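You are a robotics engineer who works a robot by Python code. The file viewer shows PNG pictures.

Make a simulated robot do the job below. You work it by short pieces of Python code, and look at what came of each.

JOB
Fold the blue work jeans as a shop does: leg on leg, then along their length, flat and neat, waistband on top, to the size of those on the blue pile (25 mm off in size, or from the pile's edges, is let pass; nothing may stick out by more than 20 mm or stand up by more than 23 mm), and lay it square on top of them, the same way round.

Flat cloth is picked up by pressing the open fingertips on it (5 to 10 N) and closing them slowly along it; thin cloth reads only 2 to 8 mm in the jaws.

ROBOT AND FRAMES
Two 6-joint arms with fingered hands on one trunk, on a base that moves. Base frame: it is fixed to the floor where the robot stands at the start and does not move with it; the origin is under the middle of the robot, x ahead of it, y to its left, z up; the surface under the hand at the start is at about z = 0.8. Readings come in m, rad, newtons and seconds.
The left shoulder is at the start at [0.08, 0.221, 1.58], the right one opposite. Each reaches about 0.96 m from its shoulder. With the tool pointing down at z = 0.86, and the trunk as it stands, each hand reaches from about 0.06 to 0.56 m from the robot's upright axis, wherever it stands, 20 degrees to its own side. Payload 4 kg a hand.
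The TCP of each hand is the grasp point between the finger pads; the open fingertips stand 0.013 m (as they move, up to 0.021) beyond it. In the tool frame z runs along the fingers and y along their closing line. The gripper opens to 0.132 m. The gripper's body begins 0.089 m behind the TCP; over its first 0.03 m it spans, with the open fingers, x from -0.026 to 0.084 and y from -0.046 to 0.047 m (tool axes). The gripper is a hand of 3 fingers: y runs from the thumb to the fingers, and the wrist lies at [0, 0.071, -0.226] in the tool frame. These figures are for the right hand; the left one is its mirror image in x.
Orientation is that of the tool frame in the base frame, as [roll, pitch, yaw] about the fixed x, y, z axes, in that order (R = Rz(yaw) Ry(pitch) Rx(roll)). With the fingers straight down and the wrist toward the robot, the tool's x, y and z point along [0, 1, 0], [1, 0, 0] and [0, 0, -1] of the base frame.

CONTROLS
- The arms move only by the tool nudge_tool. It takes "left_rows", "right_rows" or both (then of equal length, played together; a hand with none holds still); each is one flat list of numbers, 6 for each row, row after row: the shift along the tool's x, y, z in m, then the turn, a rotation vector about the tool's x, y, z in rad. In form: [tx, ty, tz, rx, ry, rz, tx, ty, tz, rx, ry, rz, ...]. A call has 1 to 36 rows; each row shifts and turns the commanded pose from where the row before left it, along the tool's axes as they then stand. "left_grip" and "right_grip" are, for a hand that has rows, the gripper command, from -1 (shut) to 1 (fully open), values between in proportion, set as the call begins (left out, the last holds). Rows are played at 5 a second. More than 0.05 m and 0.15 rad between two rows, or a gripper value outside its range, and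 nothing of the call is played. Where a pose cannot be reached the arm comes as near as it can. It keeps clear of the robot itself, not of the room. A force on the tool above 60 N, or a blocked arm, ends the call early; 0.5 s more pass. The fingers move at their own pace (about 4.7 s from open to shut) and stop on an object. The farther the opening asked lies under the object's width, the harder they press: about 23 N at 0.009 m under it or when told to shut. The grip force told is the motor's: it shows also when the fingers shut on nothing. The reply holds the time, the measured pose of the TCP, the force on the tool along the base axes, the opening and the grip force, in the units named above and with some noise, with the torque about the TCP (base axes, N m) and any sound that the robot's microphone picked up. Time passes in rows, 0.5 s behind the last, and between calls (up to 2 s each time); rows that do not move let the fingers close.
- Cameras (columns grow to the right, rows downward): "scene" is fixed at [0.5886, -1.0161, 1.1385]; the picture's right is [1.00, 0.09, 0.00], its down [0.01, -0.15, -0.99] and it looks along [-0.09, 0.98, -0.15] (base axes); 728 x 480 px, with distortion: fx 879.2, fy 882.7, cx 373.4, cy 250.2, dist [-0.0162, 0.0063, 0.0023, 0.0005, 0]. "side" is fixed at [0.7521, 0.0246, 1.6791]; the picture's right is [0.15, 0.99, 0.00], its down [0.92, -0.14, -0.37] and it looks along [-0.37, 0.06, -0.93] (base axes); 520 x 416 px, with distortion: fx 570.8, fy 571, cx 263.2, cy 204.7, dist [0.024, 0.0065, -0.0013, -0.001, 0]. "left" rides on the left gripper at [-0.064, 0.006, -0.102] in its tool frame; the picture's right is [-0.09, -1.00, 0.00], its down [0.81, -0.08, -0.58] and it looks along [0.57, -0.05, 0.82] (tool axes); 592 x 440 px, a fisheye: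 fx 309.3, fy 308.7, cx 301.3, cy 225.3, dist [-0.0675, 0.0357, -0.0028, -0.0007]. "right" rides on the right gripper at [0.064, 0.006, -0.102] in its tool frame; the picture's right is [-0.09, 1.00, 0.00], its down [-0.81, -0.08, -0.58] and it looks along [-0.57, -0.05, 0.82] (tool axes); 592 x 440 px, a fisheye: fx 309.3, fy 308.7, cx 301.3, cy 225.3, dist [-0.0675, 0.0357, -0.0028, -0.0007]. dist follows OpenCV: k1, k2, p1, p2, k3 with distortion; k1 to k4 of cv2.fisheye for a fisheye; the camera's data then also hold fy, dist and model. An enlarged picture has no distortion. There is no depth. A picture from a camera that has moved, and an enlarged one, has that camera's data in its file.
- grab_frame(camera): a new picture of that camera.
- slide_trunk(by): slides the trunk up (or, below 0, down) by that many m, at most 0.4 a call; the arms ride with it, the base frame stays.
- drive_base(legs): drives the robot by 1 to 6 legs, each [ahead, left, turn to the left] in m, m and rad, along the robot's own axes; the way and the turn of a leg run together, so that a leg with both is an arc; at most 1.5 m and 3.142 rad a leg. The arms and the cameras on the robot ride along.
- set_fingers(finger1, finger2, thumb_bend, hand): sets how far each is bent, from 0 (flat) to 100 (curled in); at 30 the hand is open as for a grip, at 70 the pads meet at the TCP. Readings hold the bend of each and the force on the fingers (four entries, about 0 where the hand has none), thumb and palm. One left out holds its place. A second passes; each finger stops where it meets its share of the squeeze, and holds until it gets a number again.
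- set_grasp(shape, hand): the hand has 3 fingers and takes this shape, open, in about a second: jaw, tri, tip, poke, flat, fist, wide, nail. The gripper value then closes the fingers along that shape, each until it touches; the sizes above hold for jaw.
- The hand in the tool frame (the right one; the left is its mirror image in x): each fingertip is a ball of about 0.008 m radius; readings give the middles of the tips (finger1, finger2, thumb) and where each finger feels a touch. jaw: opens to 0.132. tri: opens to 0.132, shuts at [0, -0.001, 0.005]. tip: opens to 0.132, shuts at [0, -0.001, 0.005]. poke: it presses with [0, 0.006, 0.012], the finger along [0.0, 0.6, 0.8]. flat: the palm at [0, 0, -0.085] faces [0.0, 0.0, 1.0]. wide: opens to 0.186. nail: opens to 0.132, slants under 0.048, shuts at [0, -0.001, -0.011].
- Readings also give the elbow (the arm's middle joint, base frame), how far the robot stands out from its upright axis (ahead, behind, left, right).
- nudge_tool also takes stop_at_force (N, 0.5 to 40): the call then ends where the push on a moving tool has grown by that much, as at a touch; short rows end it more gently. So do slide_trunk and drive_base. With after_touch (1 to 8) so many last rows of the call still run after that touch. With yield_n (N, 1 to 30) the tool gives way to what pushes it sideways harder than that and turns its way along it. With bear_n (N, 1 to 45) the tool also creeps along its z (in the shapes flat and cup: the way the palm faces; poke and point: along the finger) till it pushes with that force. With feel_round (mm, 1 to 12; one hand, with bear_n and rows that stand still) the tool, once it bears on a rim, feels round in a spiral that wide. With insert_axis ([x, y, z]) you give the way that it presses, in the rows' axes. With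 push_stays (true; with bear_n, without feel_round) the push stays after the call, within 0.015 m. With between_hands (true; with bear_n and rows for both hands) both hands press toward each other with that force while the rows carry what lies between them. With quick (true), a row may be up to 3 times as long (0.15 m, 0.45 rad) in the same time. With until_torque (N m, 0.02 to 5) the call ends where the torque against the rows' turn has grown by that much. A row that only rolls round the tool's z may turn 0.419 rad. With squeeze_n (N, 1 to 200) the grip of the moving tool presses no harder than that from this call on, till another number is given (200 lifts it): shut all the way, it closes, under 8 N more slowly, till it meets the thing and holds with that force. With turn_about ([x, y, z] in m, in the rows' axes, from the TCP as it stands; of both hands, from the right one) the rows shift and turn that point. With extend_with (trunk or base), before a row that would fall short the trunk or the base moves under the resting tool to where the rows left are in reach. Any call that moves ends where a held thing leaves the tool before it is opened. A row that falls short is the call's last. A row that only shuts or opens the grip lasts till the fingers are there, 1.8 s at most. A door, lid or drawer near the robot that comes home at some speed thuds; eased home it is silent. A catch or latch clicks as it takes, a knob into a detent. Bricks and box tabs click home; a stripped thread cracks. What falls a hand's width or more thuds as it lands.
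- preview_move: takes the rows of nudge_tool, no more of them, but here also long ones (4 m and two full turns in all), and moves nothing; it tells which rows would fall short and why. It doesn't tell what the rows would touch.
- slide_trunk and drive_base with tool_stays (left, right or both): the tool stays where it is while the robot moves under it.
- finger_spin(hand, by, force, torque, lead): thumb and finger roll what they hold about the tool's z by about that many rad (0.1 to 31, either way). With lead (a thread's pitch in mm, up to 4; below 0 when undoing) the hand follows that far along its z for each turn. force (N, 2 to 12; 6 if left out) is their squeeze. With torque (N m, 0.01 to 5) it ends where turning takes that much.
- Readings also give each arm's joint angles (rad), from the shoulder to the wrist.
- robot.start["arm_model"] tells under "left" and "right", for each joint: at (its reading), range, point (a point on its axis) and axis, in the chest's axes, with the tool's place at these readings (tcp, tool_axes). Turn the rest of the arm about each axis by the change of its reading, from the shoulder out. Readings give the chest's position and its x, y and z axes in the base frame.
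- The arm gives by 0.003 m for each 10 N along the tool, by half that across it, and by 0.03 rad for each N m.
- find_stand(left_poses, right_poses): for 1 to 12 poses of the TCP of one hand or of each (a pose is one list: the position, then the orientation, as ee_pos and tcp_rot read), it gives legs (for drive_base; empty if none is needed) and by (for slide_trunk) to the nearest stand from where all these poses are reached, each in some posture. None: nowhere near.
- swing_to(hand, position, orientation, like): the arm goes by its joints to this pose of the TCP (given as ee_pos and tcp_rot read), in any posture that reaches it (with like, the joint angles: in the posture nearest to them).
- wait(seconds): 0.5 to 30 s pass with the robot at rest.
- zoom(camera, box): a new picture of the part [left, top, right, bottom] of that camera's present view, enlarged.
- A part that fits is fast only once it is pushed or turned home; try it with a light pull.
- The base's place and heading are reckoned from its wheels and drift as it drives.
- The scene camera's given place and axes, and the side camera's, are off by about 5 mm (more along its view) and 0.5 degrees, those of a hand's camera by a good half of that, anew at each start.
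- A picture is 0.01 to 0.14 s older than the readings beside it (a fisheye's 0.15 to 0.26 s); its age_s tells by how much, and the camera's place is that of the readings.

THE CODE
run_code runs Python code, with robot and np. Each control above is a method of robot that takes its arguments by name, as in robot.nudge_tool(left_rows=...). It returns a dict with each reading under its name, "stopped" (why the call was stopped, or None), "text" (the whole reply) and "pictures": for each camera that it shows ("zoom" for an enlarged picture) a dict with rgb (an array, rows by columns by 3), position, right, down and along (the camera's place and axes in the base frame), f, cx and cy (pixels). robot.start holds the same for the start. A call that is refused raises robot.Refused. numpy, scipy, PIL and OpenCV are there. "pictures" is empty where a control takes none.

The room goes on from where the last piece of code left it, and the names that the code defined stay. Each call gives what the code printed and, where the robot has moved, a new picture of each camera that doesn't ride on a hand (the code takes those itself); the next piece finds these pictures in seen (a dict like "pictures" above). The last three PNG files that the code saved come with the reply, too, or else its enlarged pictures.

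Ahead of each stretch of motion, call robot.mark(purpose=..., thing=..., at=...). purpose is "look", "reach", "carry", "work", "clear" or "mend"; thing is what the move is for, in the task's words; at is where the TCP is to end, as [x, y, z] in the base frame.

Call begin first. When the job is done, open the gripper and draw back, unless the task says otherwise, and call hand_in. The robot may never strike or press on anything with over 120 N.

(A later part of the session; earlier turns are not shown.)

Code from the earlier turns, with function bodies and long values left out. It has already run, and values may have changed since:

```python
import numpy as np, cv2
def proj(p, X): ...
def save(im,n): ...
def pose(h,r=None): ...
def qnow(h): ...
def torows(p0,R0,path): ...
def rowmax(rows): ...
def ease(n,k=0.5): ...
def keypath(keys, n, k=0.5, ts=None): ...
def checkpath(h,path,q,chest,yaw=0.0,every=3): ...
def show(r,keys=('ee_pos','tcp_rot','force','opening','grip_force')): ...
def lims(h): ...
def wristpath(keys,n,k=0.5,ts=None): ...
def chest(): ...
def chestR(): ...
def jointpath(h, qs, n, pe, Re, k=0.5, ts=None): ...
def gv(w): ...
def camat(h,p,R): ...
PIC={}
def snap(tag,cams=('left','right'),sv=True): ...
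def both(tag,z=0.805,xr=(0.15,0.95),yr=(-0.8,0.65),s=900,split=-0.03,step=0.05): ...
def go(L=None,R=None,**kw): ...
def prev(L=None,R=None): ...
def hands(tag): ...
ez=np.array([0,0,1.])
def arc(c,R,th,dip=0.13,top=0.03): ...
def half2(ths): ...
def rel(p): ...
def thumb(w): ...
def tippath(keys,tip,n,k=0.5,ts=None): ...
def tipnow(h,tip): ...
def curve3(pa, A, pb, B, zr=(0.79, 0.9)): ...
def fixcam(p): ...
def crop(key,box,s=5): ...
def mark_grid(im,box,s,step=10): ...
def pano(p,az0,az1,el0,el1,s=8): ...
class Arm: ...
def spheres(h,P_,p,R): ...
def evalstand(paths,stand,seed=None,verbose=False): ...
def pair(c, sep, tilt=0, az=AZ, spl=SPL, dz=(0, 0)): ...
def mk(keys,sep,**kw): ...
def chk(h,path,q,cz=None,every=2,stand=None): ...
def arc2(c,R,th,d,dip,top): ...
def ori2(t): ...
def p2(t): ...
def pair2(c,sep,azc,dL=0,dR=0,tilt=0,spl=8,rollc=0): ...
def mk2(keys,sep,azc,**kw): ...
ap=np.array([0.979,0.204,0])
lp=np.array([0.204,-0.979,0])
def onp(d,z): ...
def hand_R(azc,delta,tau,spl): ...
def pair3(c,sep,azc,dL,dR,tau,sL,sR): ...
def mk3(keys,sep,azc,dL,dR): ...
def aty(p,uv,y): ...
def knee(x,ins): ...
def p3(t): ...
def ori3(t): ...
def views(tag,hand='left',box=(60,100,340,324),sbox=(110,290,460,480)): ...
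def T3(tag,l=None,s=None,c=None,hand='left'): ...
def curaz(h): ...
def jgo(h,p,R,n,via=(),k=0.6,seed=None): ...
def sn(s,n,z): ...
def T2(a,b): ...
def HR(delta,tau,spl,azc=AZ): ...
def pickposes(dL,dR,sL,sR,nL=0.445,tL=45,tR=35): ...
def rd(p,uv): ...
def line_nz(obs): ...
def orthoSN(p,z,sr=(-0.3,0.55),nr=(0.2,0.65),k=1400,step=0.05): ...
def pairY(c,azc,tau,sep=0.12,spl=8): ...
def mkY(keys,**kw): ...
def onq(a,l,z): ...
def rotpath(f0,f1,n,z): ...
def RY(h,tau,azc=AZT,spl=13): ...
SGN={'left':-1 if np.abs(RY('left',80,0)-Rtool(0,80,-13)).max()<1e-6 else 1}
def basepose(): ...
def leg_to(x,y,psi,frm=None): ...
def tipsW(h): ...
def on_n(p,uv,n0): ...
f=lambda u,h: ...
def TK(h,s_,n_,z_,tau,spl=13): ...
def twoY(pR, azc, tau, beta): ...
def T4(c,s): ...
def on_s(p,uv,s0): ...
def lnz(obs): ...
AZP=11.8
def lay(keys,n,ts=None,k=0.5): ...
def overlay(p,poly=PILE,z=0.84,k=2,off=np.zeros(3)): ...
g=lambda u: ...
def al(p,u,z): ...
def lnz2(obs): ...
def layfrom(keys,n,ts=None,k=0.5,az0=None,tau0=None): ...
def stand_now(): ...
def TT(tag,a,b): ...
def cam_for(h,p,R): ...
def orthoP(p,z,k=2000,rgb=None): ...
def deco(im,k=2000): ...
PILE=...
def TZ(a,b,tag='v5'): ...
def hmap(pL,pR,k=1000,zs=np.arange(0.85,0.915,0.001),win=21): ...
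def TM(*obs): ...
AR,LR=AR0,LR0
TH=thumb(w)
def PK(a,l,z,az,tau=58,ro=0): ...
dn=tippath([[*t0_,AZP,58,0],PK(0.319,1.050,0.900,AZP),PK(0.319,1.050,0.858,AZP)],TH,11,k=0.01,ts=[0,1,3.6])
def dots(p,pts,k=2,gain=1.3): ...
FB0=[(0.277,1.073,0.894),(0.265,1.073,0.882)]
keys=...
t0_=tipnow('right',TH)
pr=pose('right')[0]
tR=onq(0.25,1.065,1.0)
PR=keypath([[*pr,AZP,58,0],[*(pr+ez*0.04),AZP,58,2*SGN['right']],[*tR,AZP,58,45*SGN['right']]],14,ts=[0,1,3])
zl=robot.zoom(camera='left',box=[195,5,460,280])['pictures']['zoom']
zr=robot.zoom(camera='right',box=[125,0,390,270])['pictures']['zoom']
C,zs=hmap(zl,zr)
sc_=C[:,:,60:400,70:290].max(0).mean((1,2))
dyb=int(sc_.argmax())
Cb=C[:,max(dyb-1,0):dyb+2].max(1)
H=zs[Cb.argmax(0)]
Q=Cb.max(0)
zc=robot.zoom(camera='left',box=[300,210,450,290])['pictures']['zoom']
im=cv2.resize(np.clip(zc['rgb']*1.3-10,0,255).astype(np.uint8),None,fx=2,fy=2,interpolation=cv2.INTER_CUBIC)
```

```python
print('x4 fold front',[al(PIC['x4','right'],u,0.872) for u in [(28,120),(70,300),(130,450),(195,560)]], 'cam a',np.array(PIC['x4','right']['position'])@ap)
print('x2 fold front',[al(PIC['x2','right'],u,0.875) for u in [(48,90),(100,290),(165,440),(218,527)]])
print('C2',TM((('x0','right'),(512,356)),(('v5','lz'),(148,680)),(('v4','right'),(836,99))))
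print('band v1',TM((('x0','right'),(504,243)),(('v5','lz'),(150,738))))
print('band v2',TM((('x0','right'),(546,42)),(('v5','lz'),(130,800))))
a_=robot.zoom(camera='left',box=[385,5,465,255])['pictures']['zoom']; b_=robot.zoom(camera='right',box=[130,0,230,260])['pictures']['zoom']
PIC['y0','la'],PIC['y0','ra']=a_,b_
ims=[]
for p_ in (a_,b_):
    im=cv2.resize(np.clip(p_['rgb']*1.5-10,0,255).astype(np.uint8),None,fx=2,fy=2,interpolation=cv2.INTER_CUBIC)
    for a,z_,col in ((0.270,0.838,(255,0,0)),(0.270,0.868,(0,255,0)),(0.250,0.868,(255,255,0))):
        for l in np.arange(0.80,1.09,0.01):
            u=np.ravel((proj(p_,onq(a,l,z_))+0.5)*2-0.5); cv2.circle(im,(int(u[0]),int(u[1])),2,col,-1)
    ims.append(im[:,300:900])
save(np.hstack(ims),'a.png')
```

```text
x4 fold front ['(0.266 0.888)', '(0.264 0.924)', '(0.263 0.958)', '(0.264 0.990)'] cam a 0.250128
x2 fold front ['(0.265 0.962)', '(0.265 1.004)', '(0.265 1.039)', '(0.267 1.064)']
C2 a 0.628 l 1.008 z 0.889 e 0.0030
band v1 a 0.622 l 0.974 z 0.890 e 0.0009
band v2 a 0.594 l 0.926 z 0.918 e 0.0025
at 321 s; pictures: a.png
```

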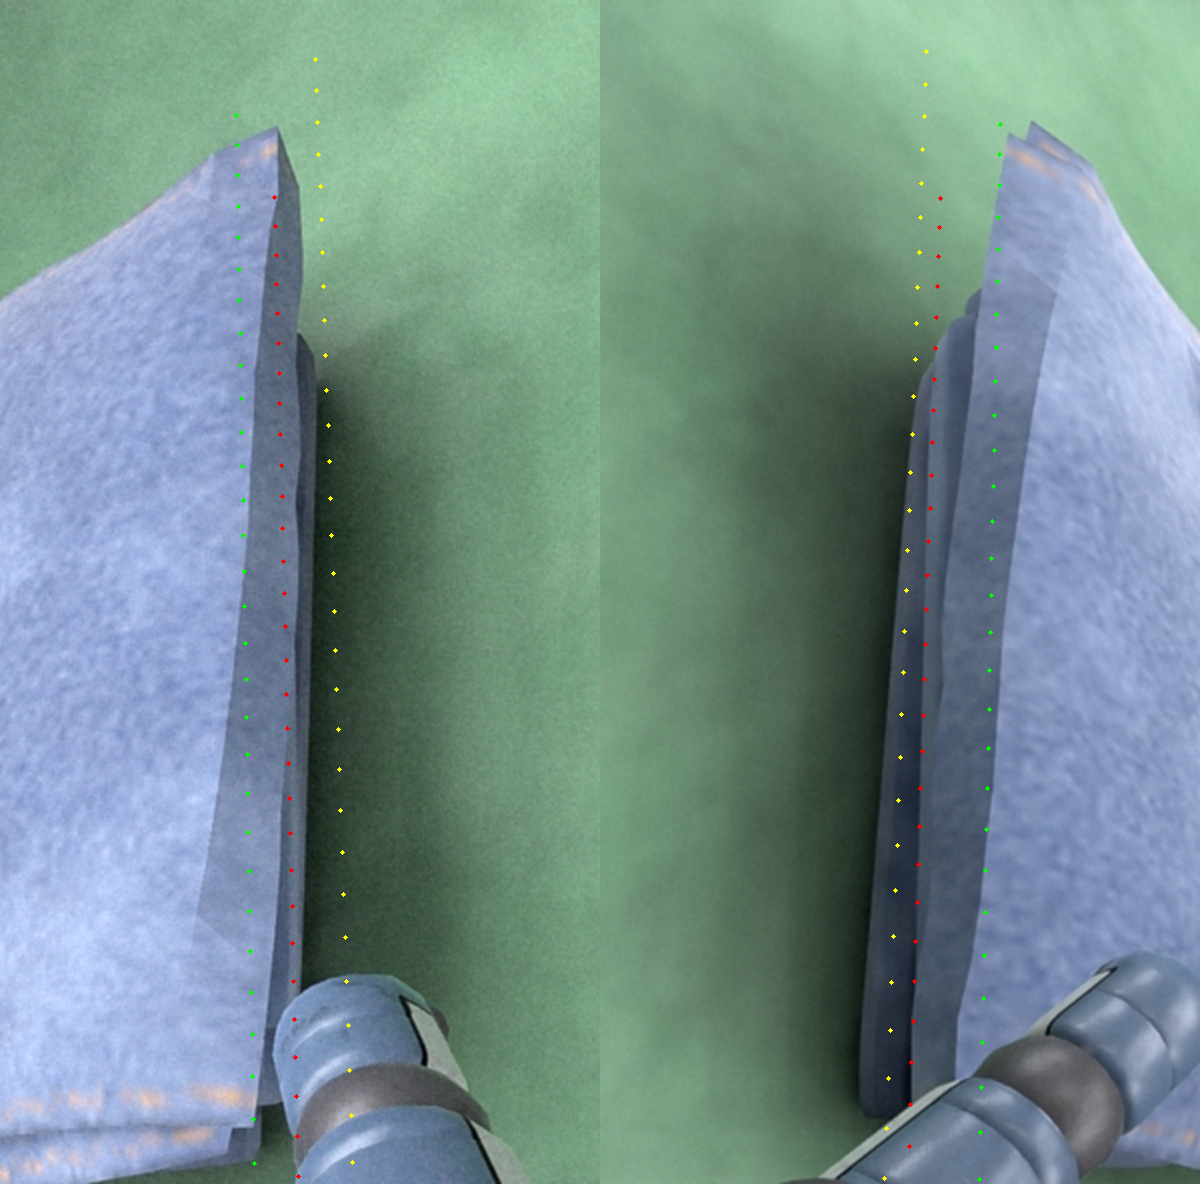

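```python
robot.mark(purpose='clear',thing='blue work jeans',at=[float(v) for v in pose('right')[0]+ez*0.068])
r=show(robot.set_grasp(shape='jaw',hand='right'))
r=show(robot.slide_trunk(by=0.068))
zl=robot.zoom(camera='left',box=[225,25,485,285])['pictures']['zoom']; zr=robot.zoom(camera='right',box=[110,15,370,280])['pictures']['zoom']
PIC['y1','lz'],PIC['y1','rz']=zl,zr
C,zs=hmap(zl,zr,zs=np.arange(0.862,0.915,0.001))
sc_=C[:,:,60:400,70:290].max(0).mean((1,2)); dyb=int(sc_.argmax())
Cb=C[:,max(dyb-2,0):dyb+3].max(1); H=zs[Cb.argmax(0)]; Q=Cb.max(0)
print('    ',' '.join('%3d'%round(l*100) for l in np.arange(0.81,1.08,0.02)))
for a in np.arange(0.64,0.27,-0.02):
    i=int((AR[1]-a)*1000); print('%.2f'%a,' '.join(('%3d'%round(H[i,int((l-LR[0])*1000)]*1000-800) if Q[i,int((l-LR[0])*1000)]>0.42 else '  .') for l in np.arange(0.81,1.08,0.02)))
save(np.hstack([deco(orthoP(zl,0.882)),deco(orthoP(zr,0.882))]),'a.png')
save(cv2.resize(np.clip(zl['rgb']*1.4-15,0,255).astype(np.uint8),None,fx=2,fy=2,interpolation=cv2.INTER_CUBIC),'b.png'); save(cv2.resize(np.clip(zr['rgb']*1.5-15,0,255).astype(np.uint8),None,fx=2,fy=2,interpolation=cv2.INTER_CUBIC),'c.png')
```

```text
t 321.9 stopped: None
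  left {'ee_pos': [0.4274, -0.7273, 1.03], 'tcp_rot': [2.127, 0.483, 1.135], 'force': [2.5, -0.7, 2.4], 'opening': 0.1306, 'grip_force': 0.0}
  right {'ee_pos': [0.4642, -0.995, 0.9955], 'tcp_rot': [1.987, -0.379, 2.485], 'force': [2.9, 2.7, 2.6], 'opening': 0.1306, 'grip_force': 0.0}
  chest [0.0264, -0.7907, 1.5154] base [0.0236, -0.791, 0.004]
t 323.3 stopped: None
  left {'ee_pos': [0.4274, -0.7274, 1.0978], 'tcp_rot': [2.125, 0.482, 1.134], 'force': [2.7, -0.8, 1.6], 'opening': 0.1306, 'grip_force': 0.0}
  right {'ee_pos': [0.4638, -0.9954, 1.0634], 'tcp_rot': [1.987, -0.379, 2.485], 'force': [3.2, 2.2, 2.5], 'opening': 0.1318, 'grip_force': 0.2}
  chest [0.0264, -0.7907, 1.5836] base [0.0236, -0.791, 0.004]
      81  83  85  87  89  91  93  95  97  99 101 103 105 107
0.64  73  62   .  74  79  80  81   .   .  81  88   .  62   .
0.62  71  69  70  72  71  72  71  69  71  82  89  88  69   .
0.60   .  76  75  79  80  81  79  82  82  80  89 113  74  78
0.58  71   .   .   .   .  86   .   .   .   .  92   .  77  78
0.56   .   .  81  81  84  87  86  85  87   .  88  88   .  72
0.54   .  72  72  80   .  89  83  83  84  88  87  86   .  68
0.52   .  72  72  78  81  85  81  82  83  85  86  86  69  69
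0.50   .  72  72   .  81  82  81  81  82  84  85  86  86  73
0.48  67  72  73   .  81  81  81  81  82  83  83  85  86  77
0.46  67   .  73  77  80  80  82  82  82  82  83  84  86  81
0.44   .  74  72  76  80  81  83  84  82  83  83  84  84  82
0.42  69  73  72   .  80  81  81  85  82  83  83  85  83  81
0.40  62  72  71   .  81  81  81  82  82  83  83  84   .  79
0.38  66  71  70  73  80  81  81  82  82  83  83  85   .  76
0.36  67  73  70  72  79  81  81  81  82  83  84  85  95  75
0.34  70  74  72  73  79  81  82  83  83  85  85  86   .  73
0.32   .  83   .  78  81  83  84  85  86  87  87  87  83  73
0.30   .  82  83  84  85  85  85  86  86  88  88  87  84  74
0.28  82  62  74  83  85  85  85  86  85  87  87   .   .   .
at 323 s; pictures: scene, side, a.png, b.png, c.png
```

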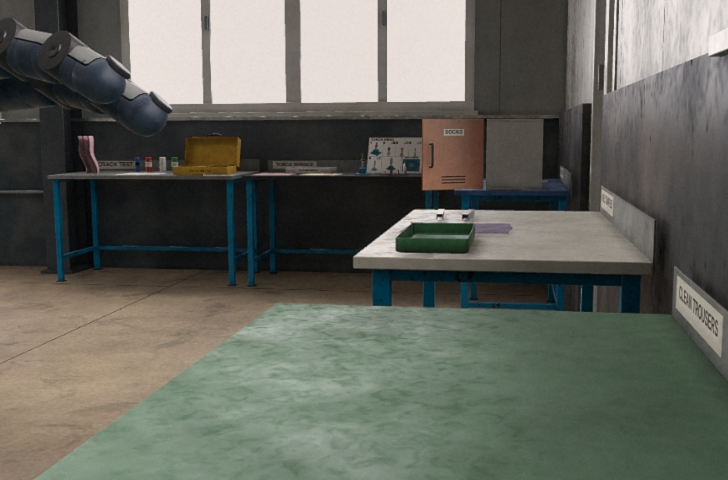

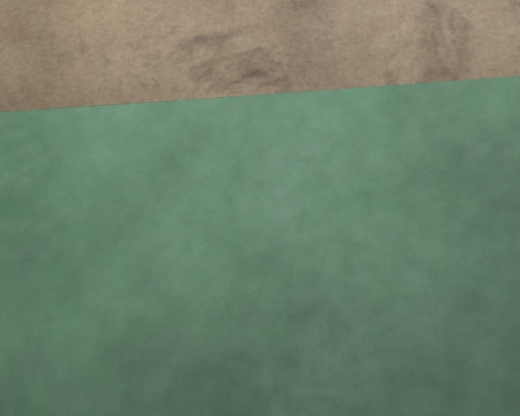

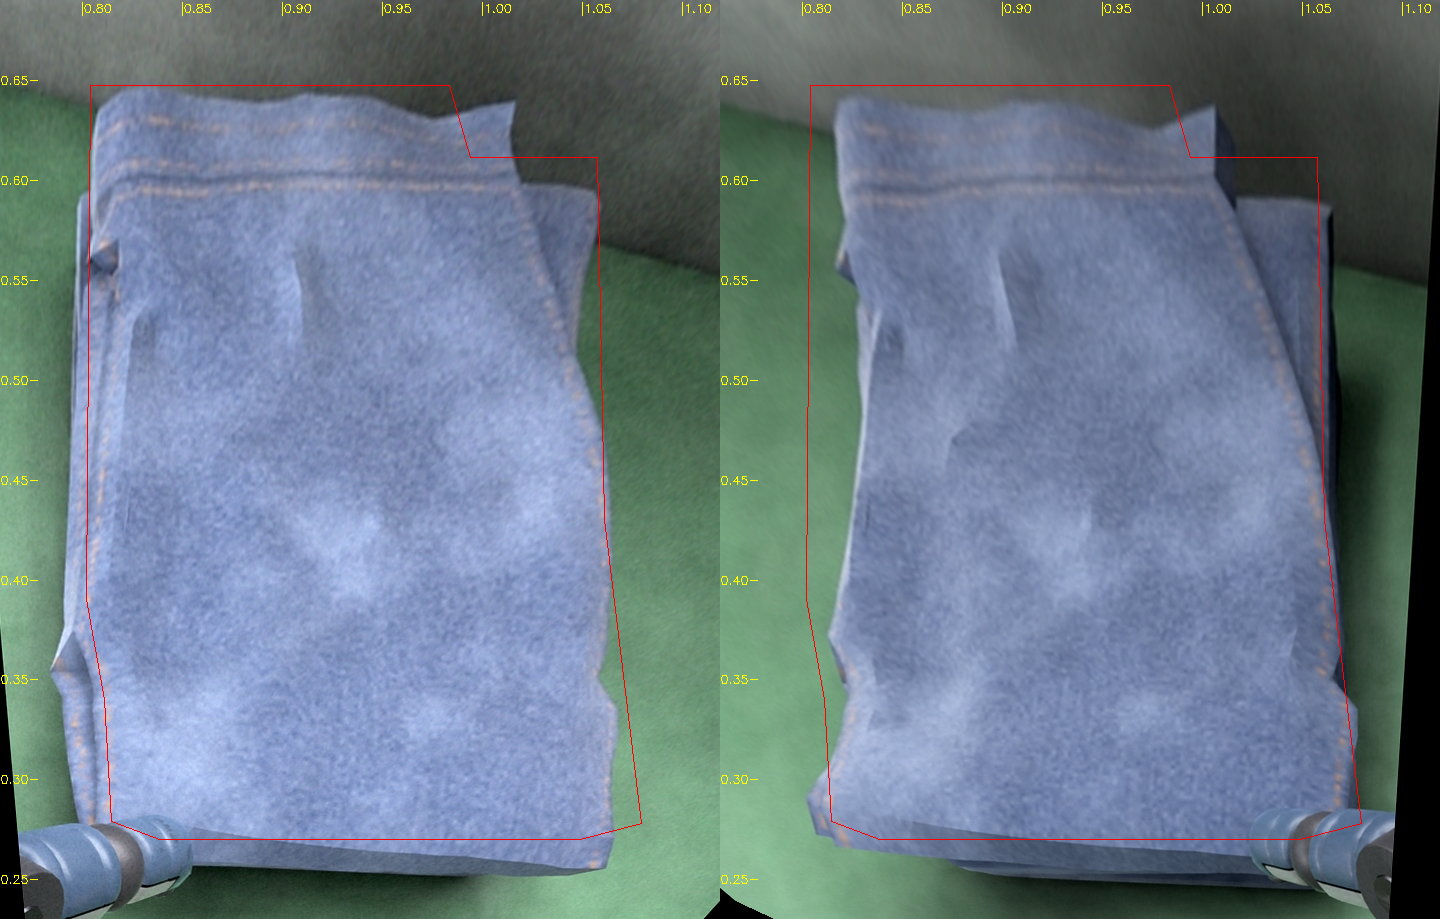

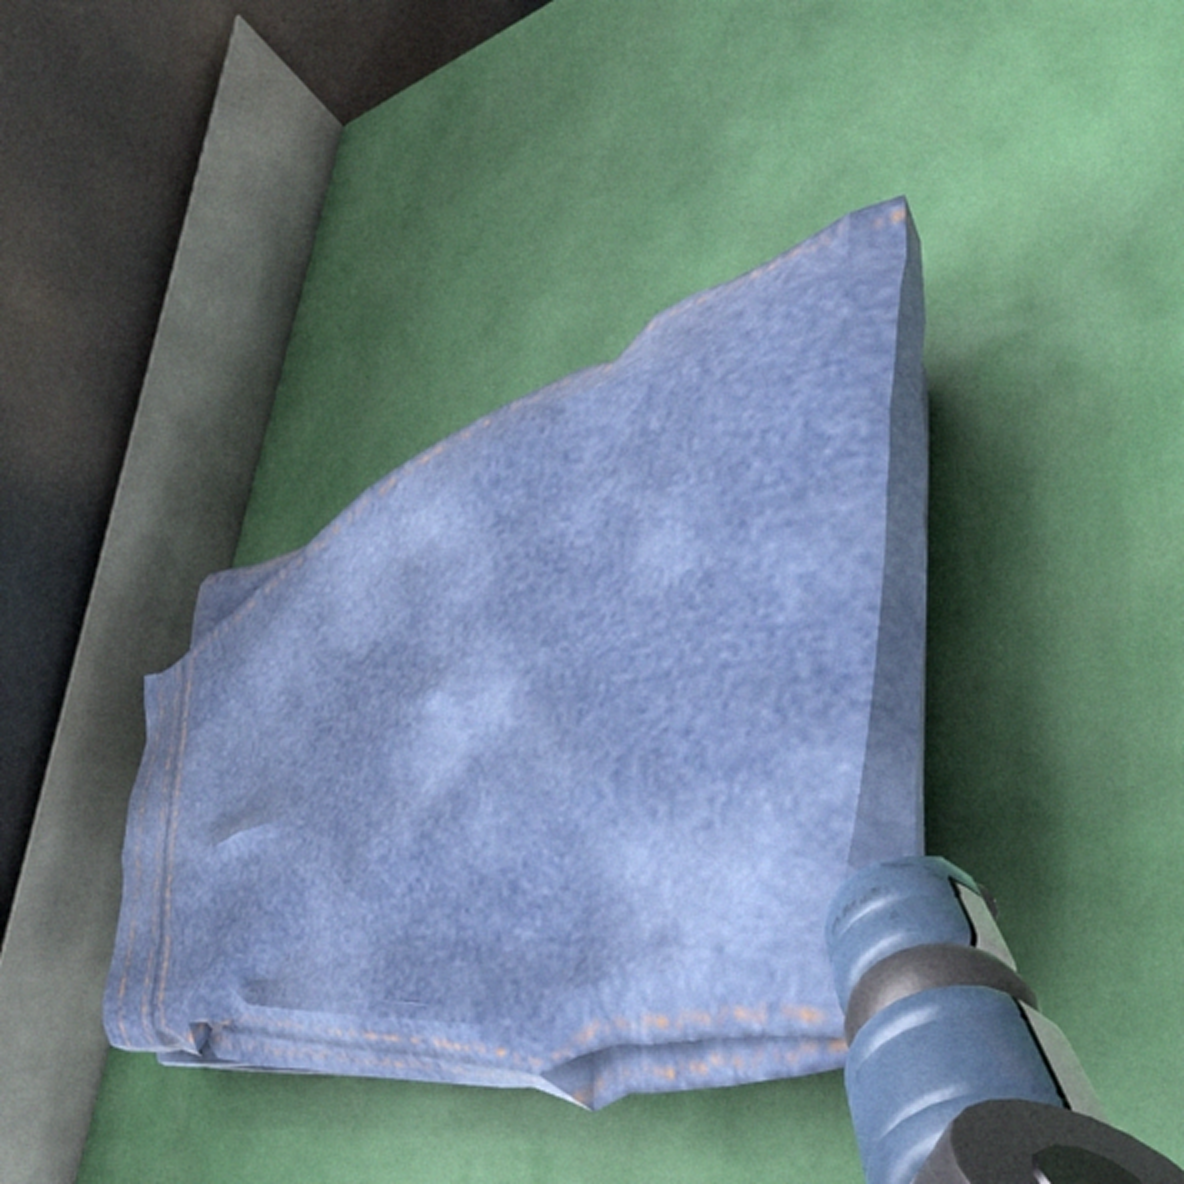

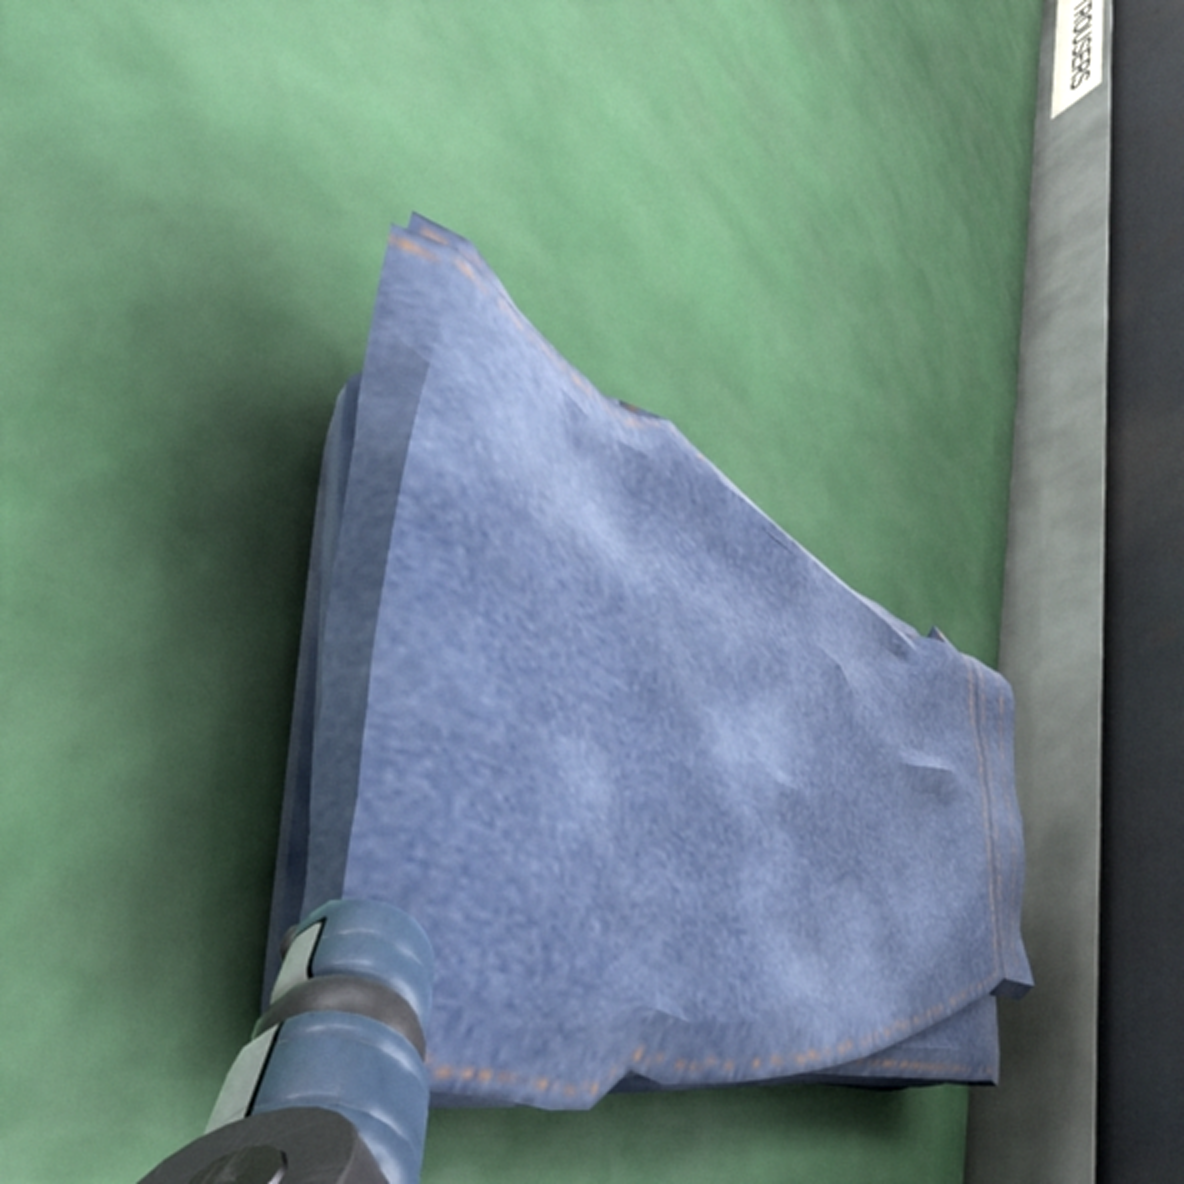

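Request:
hand_in()

```text
Handed in.
```

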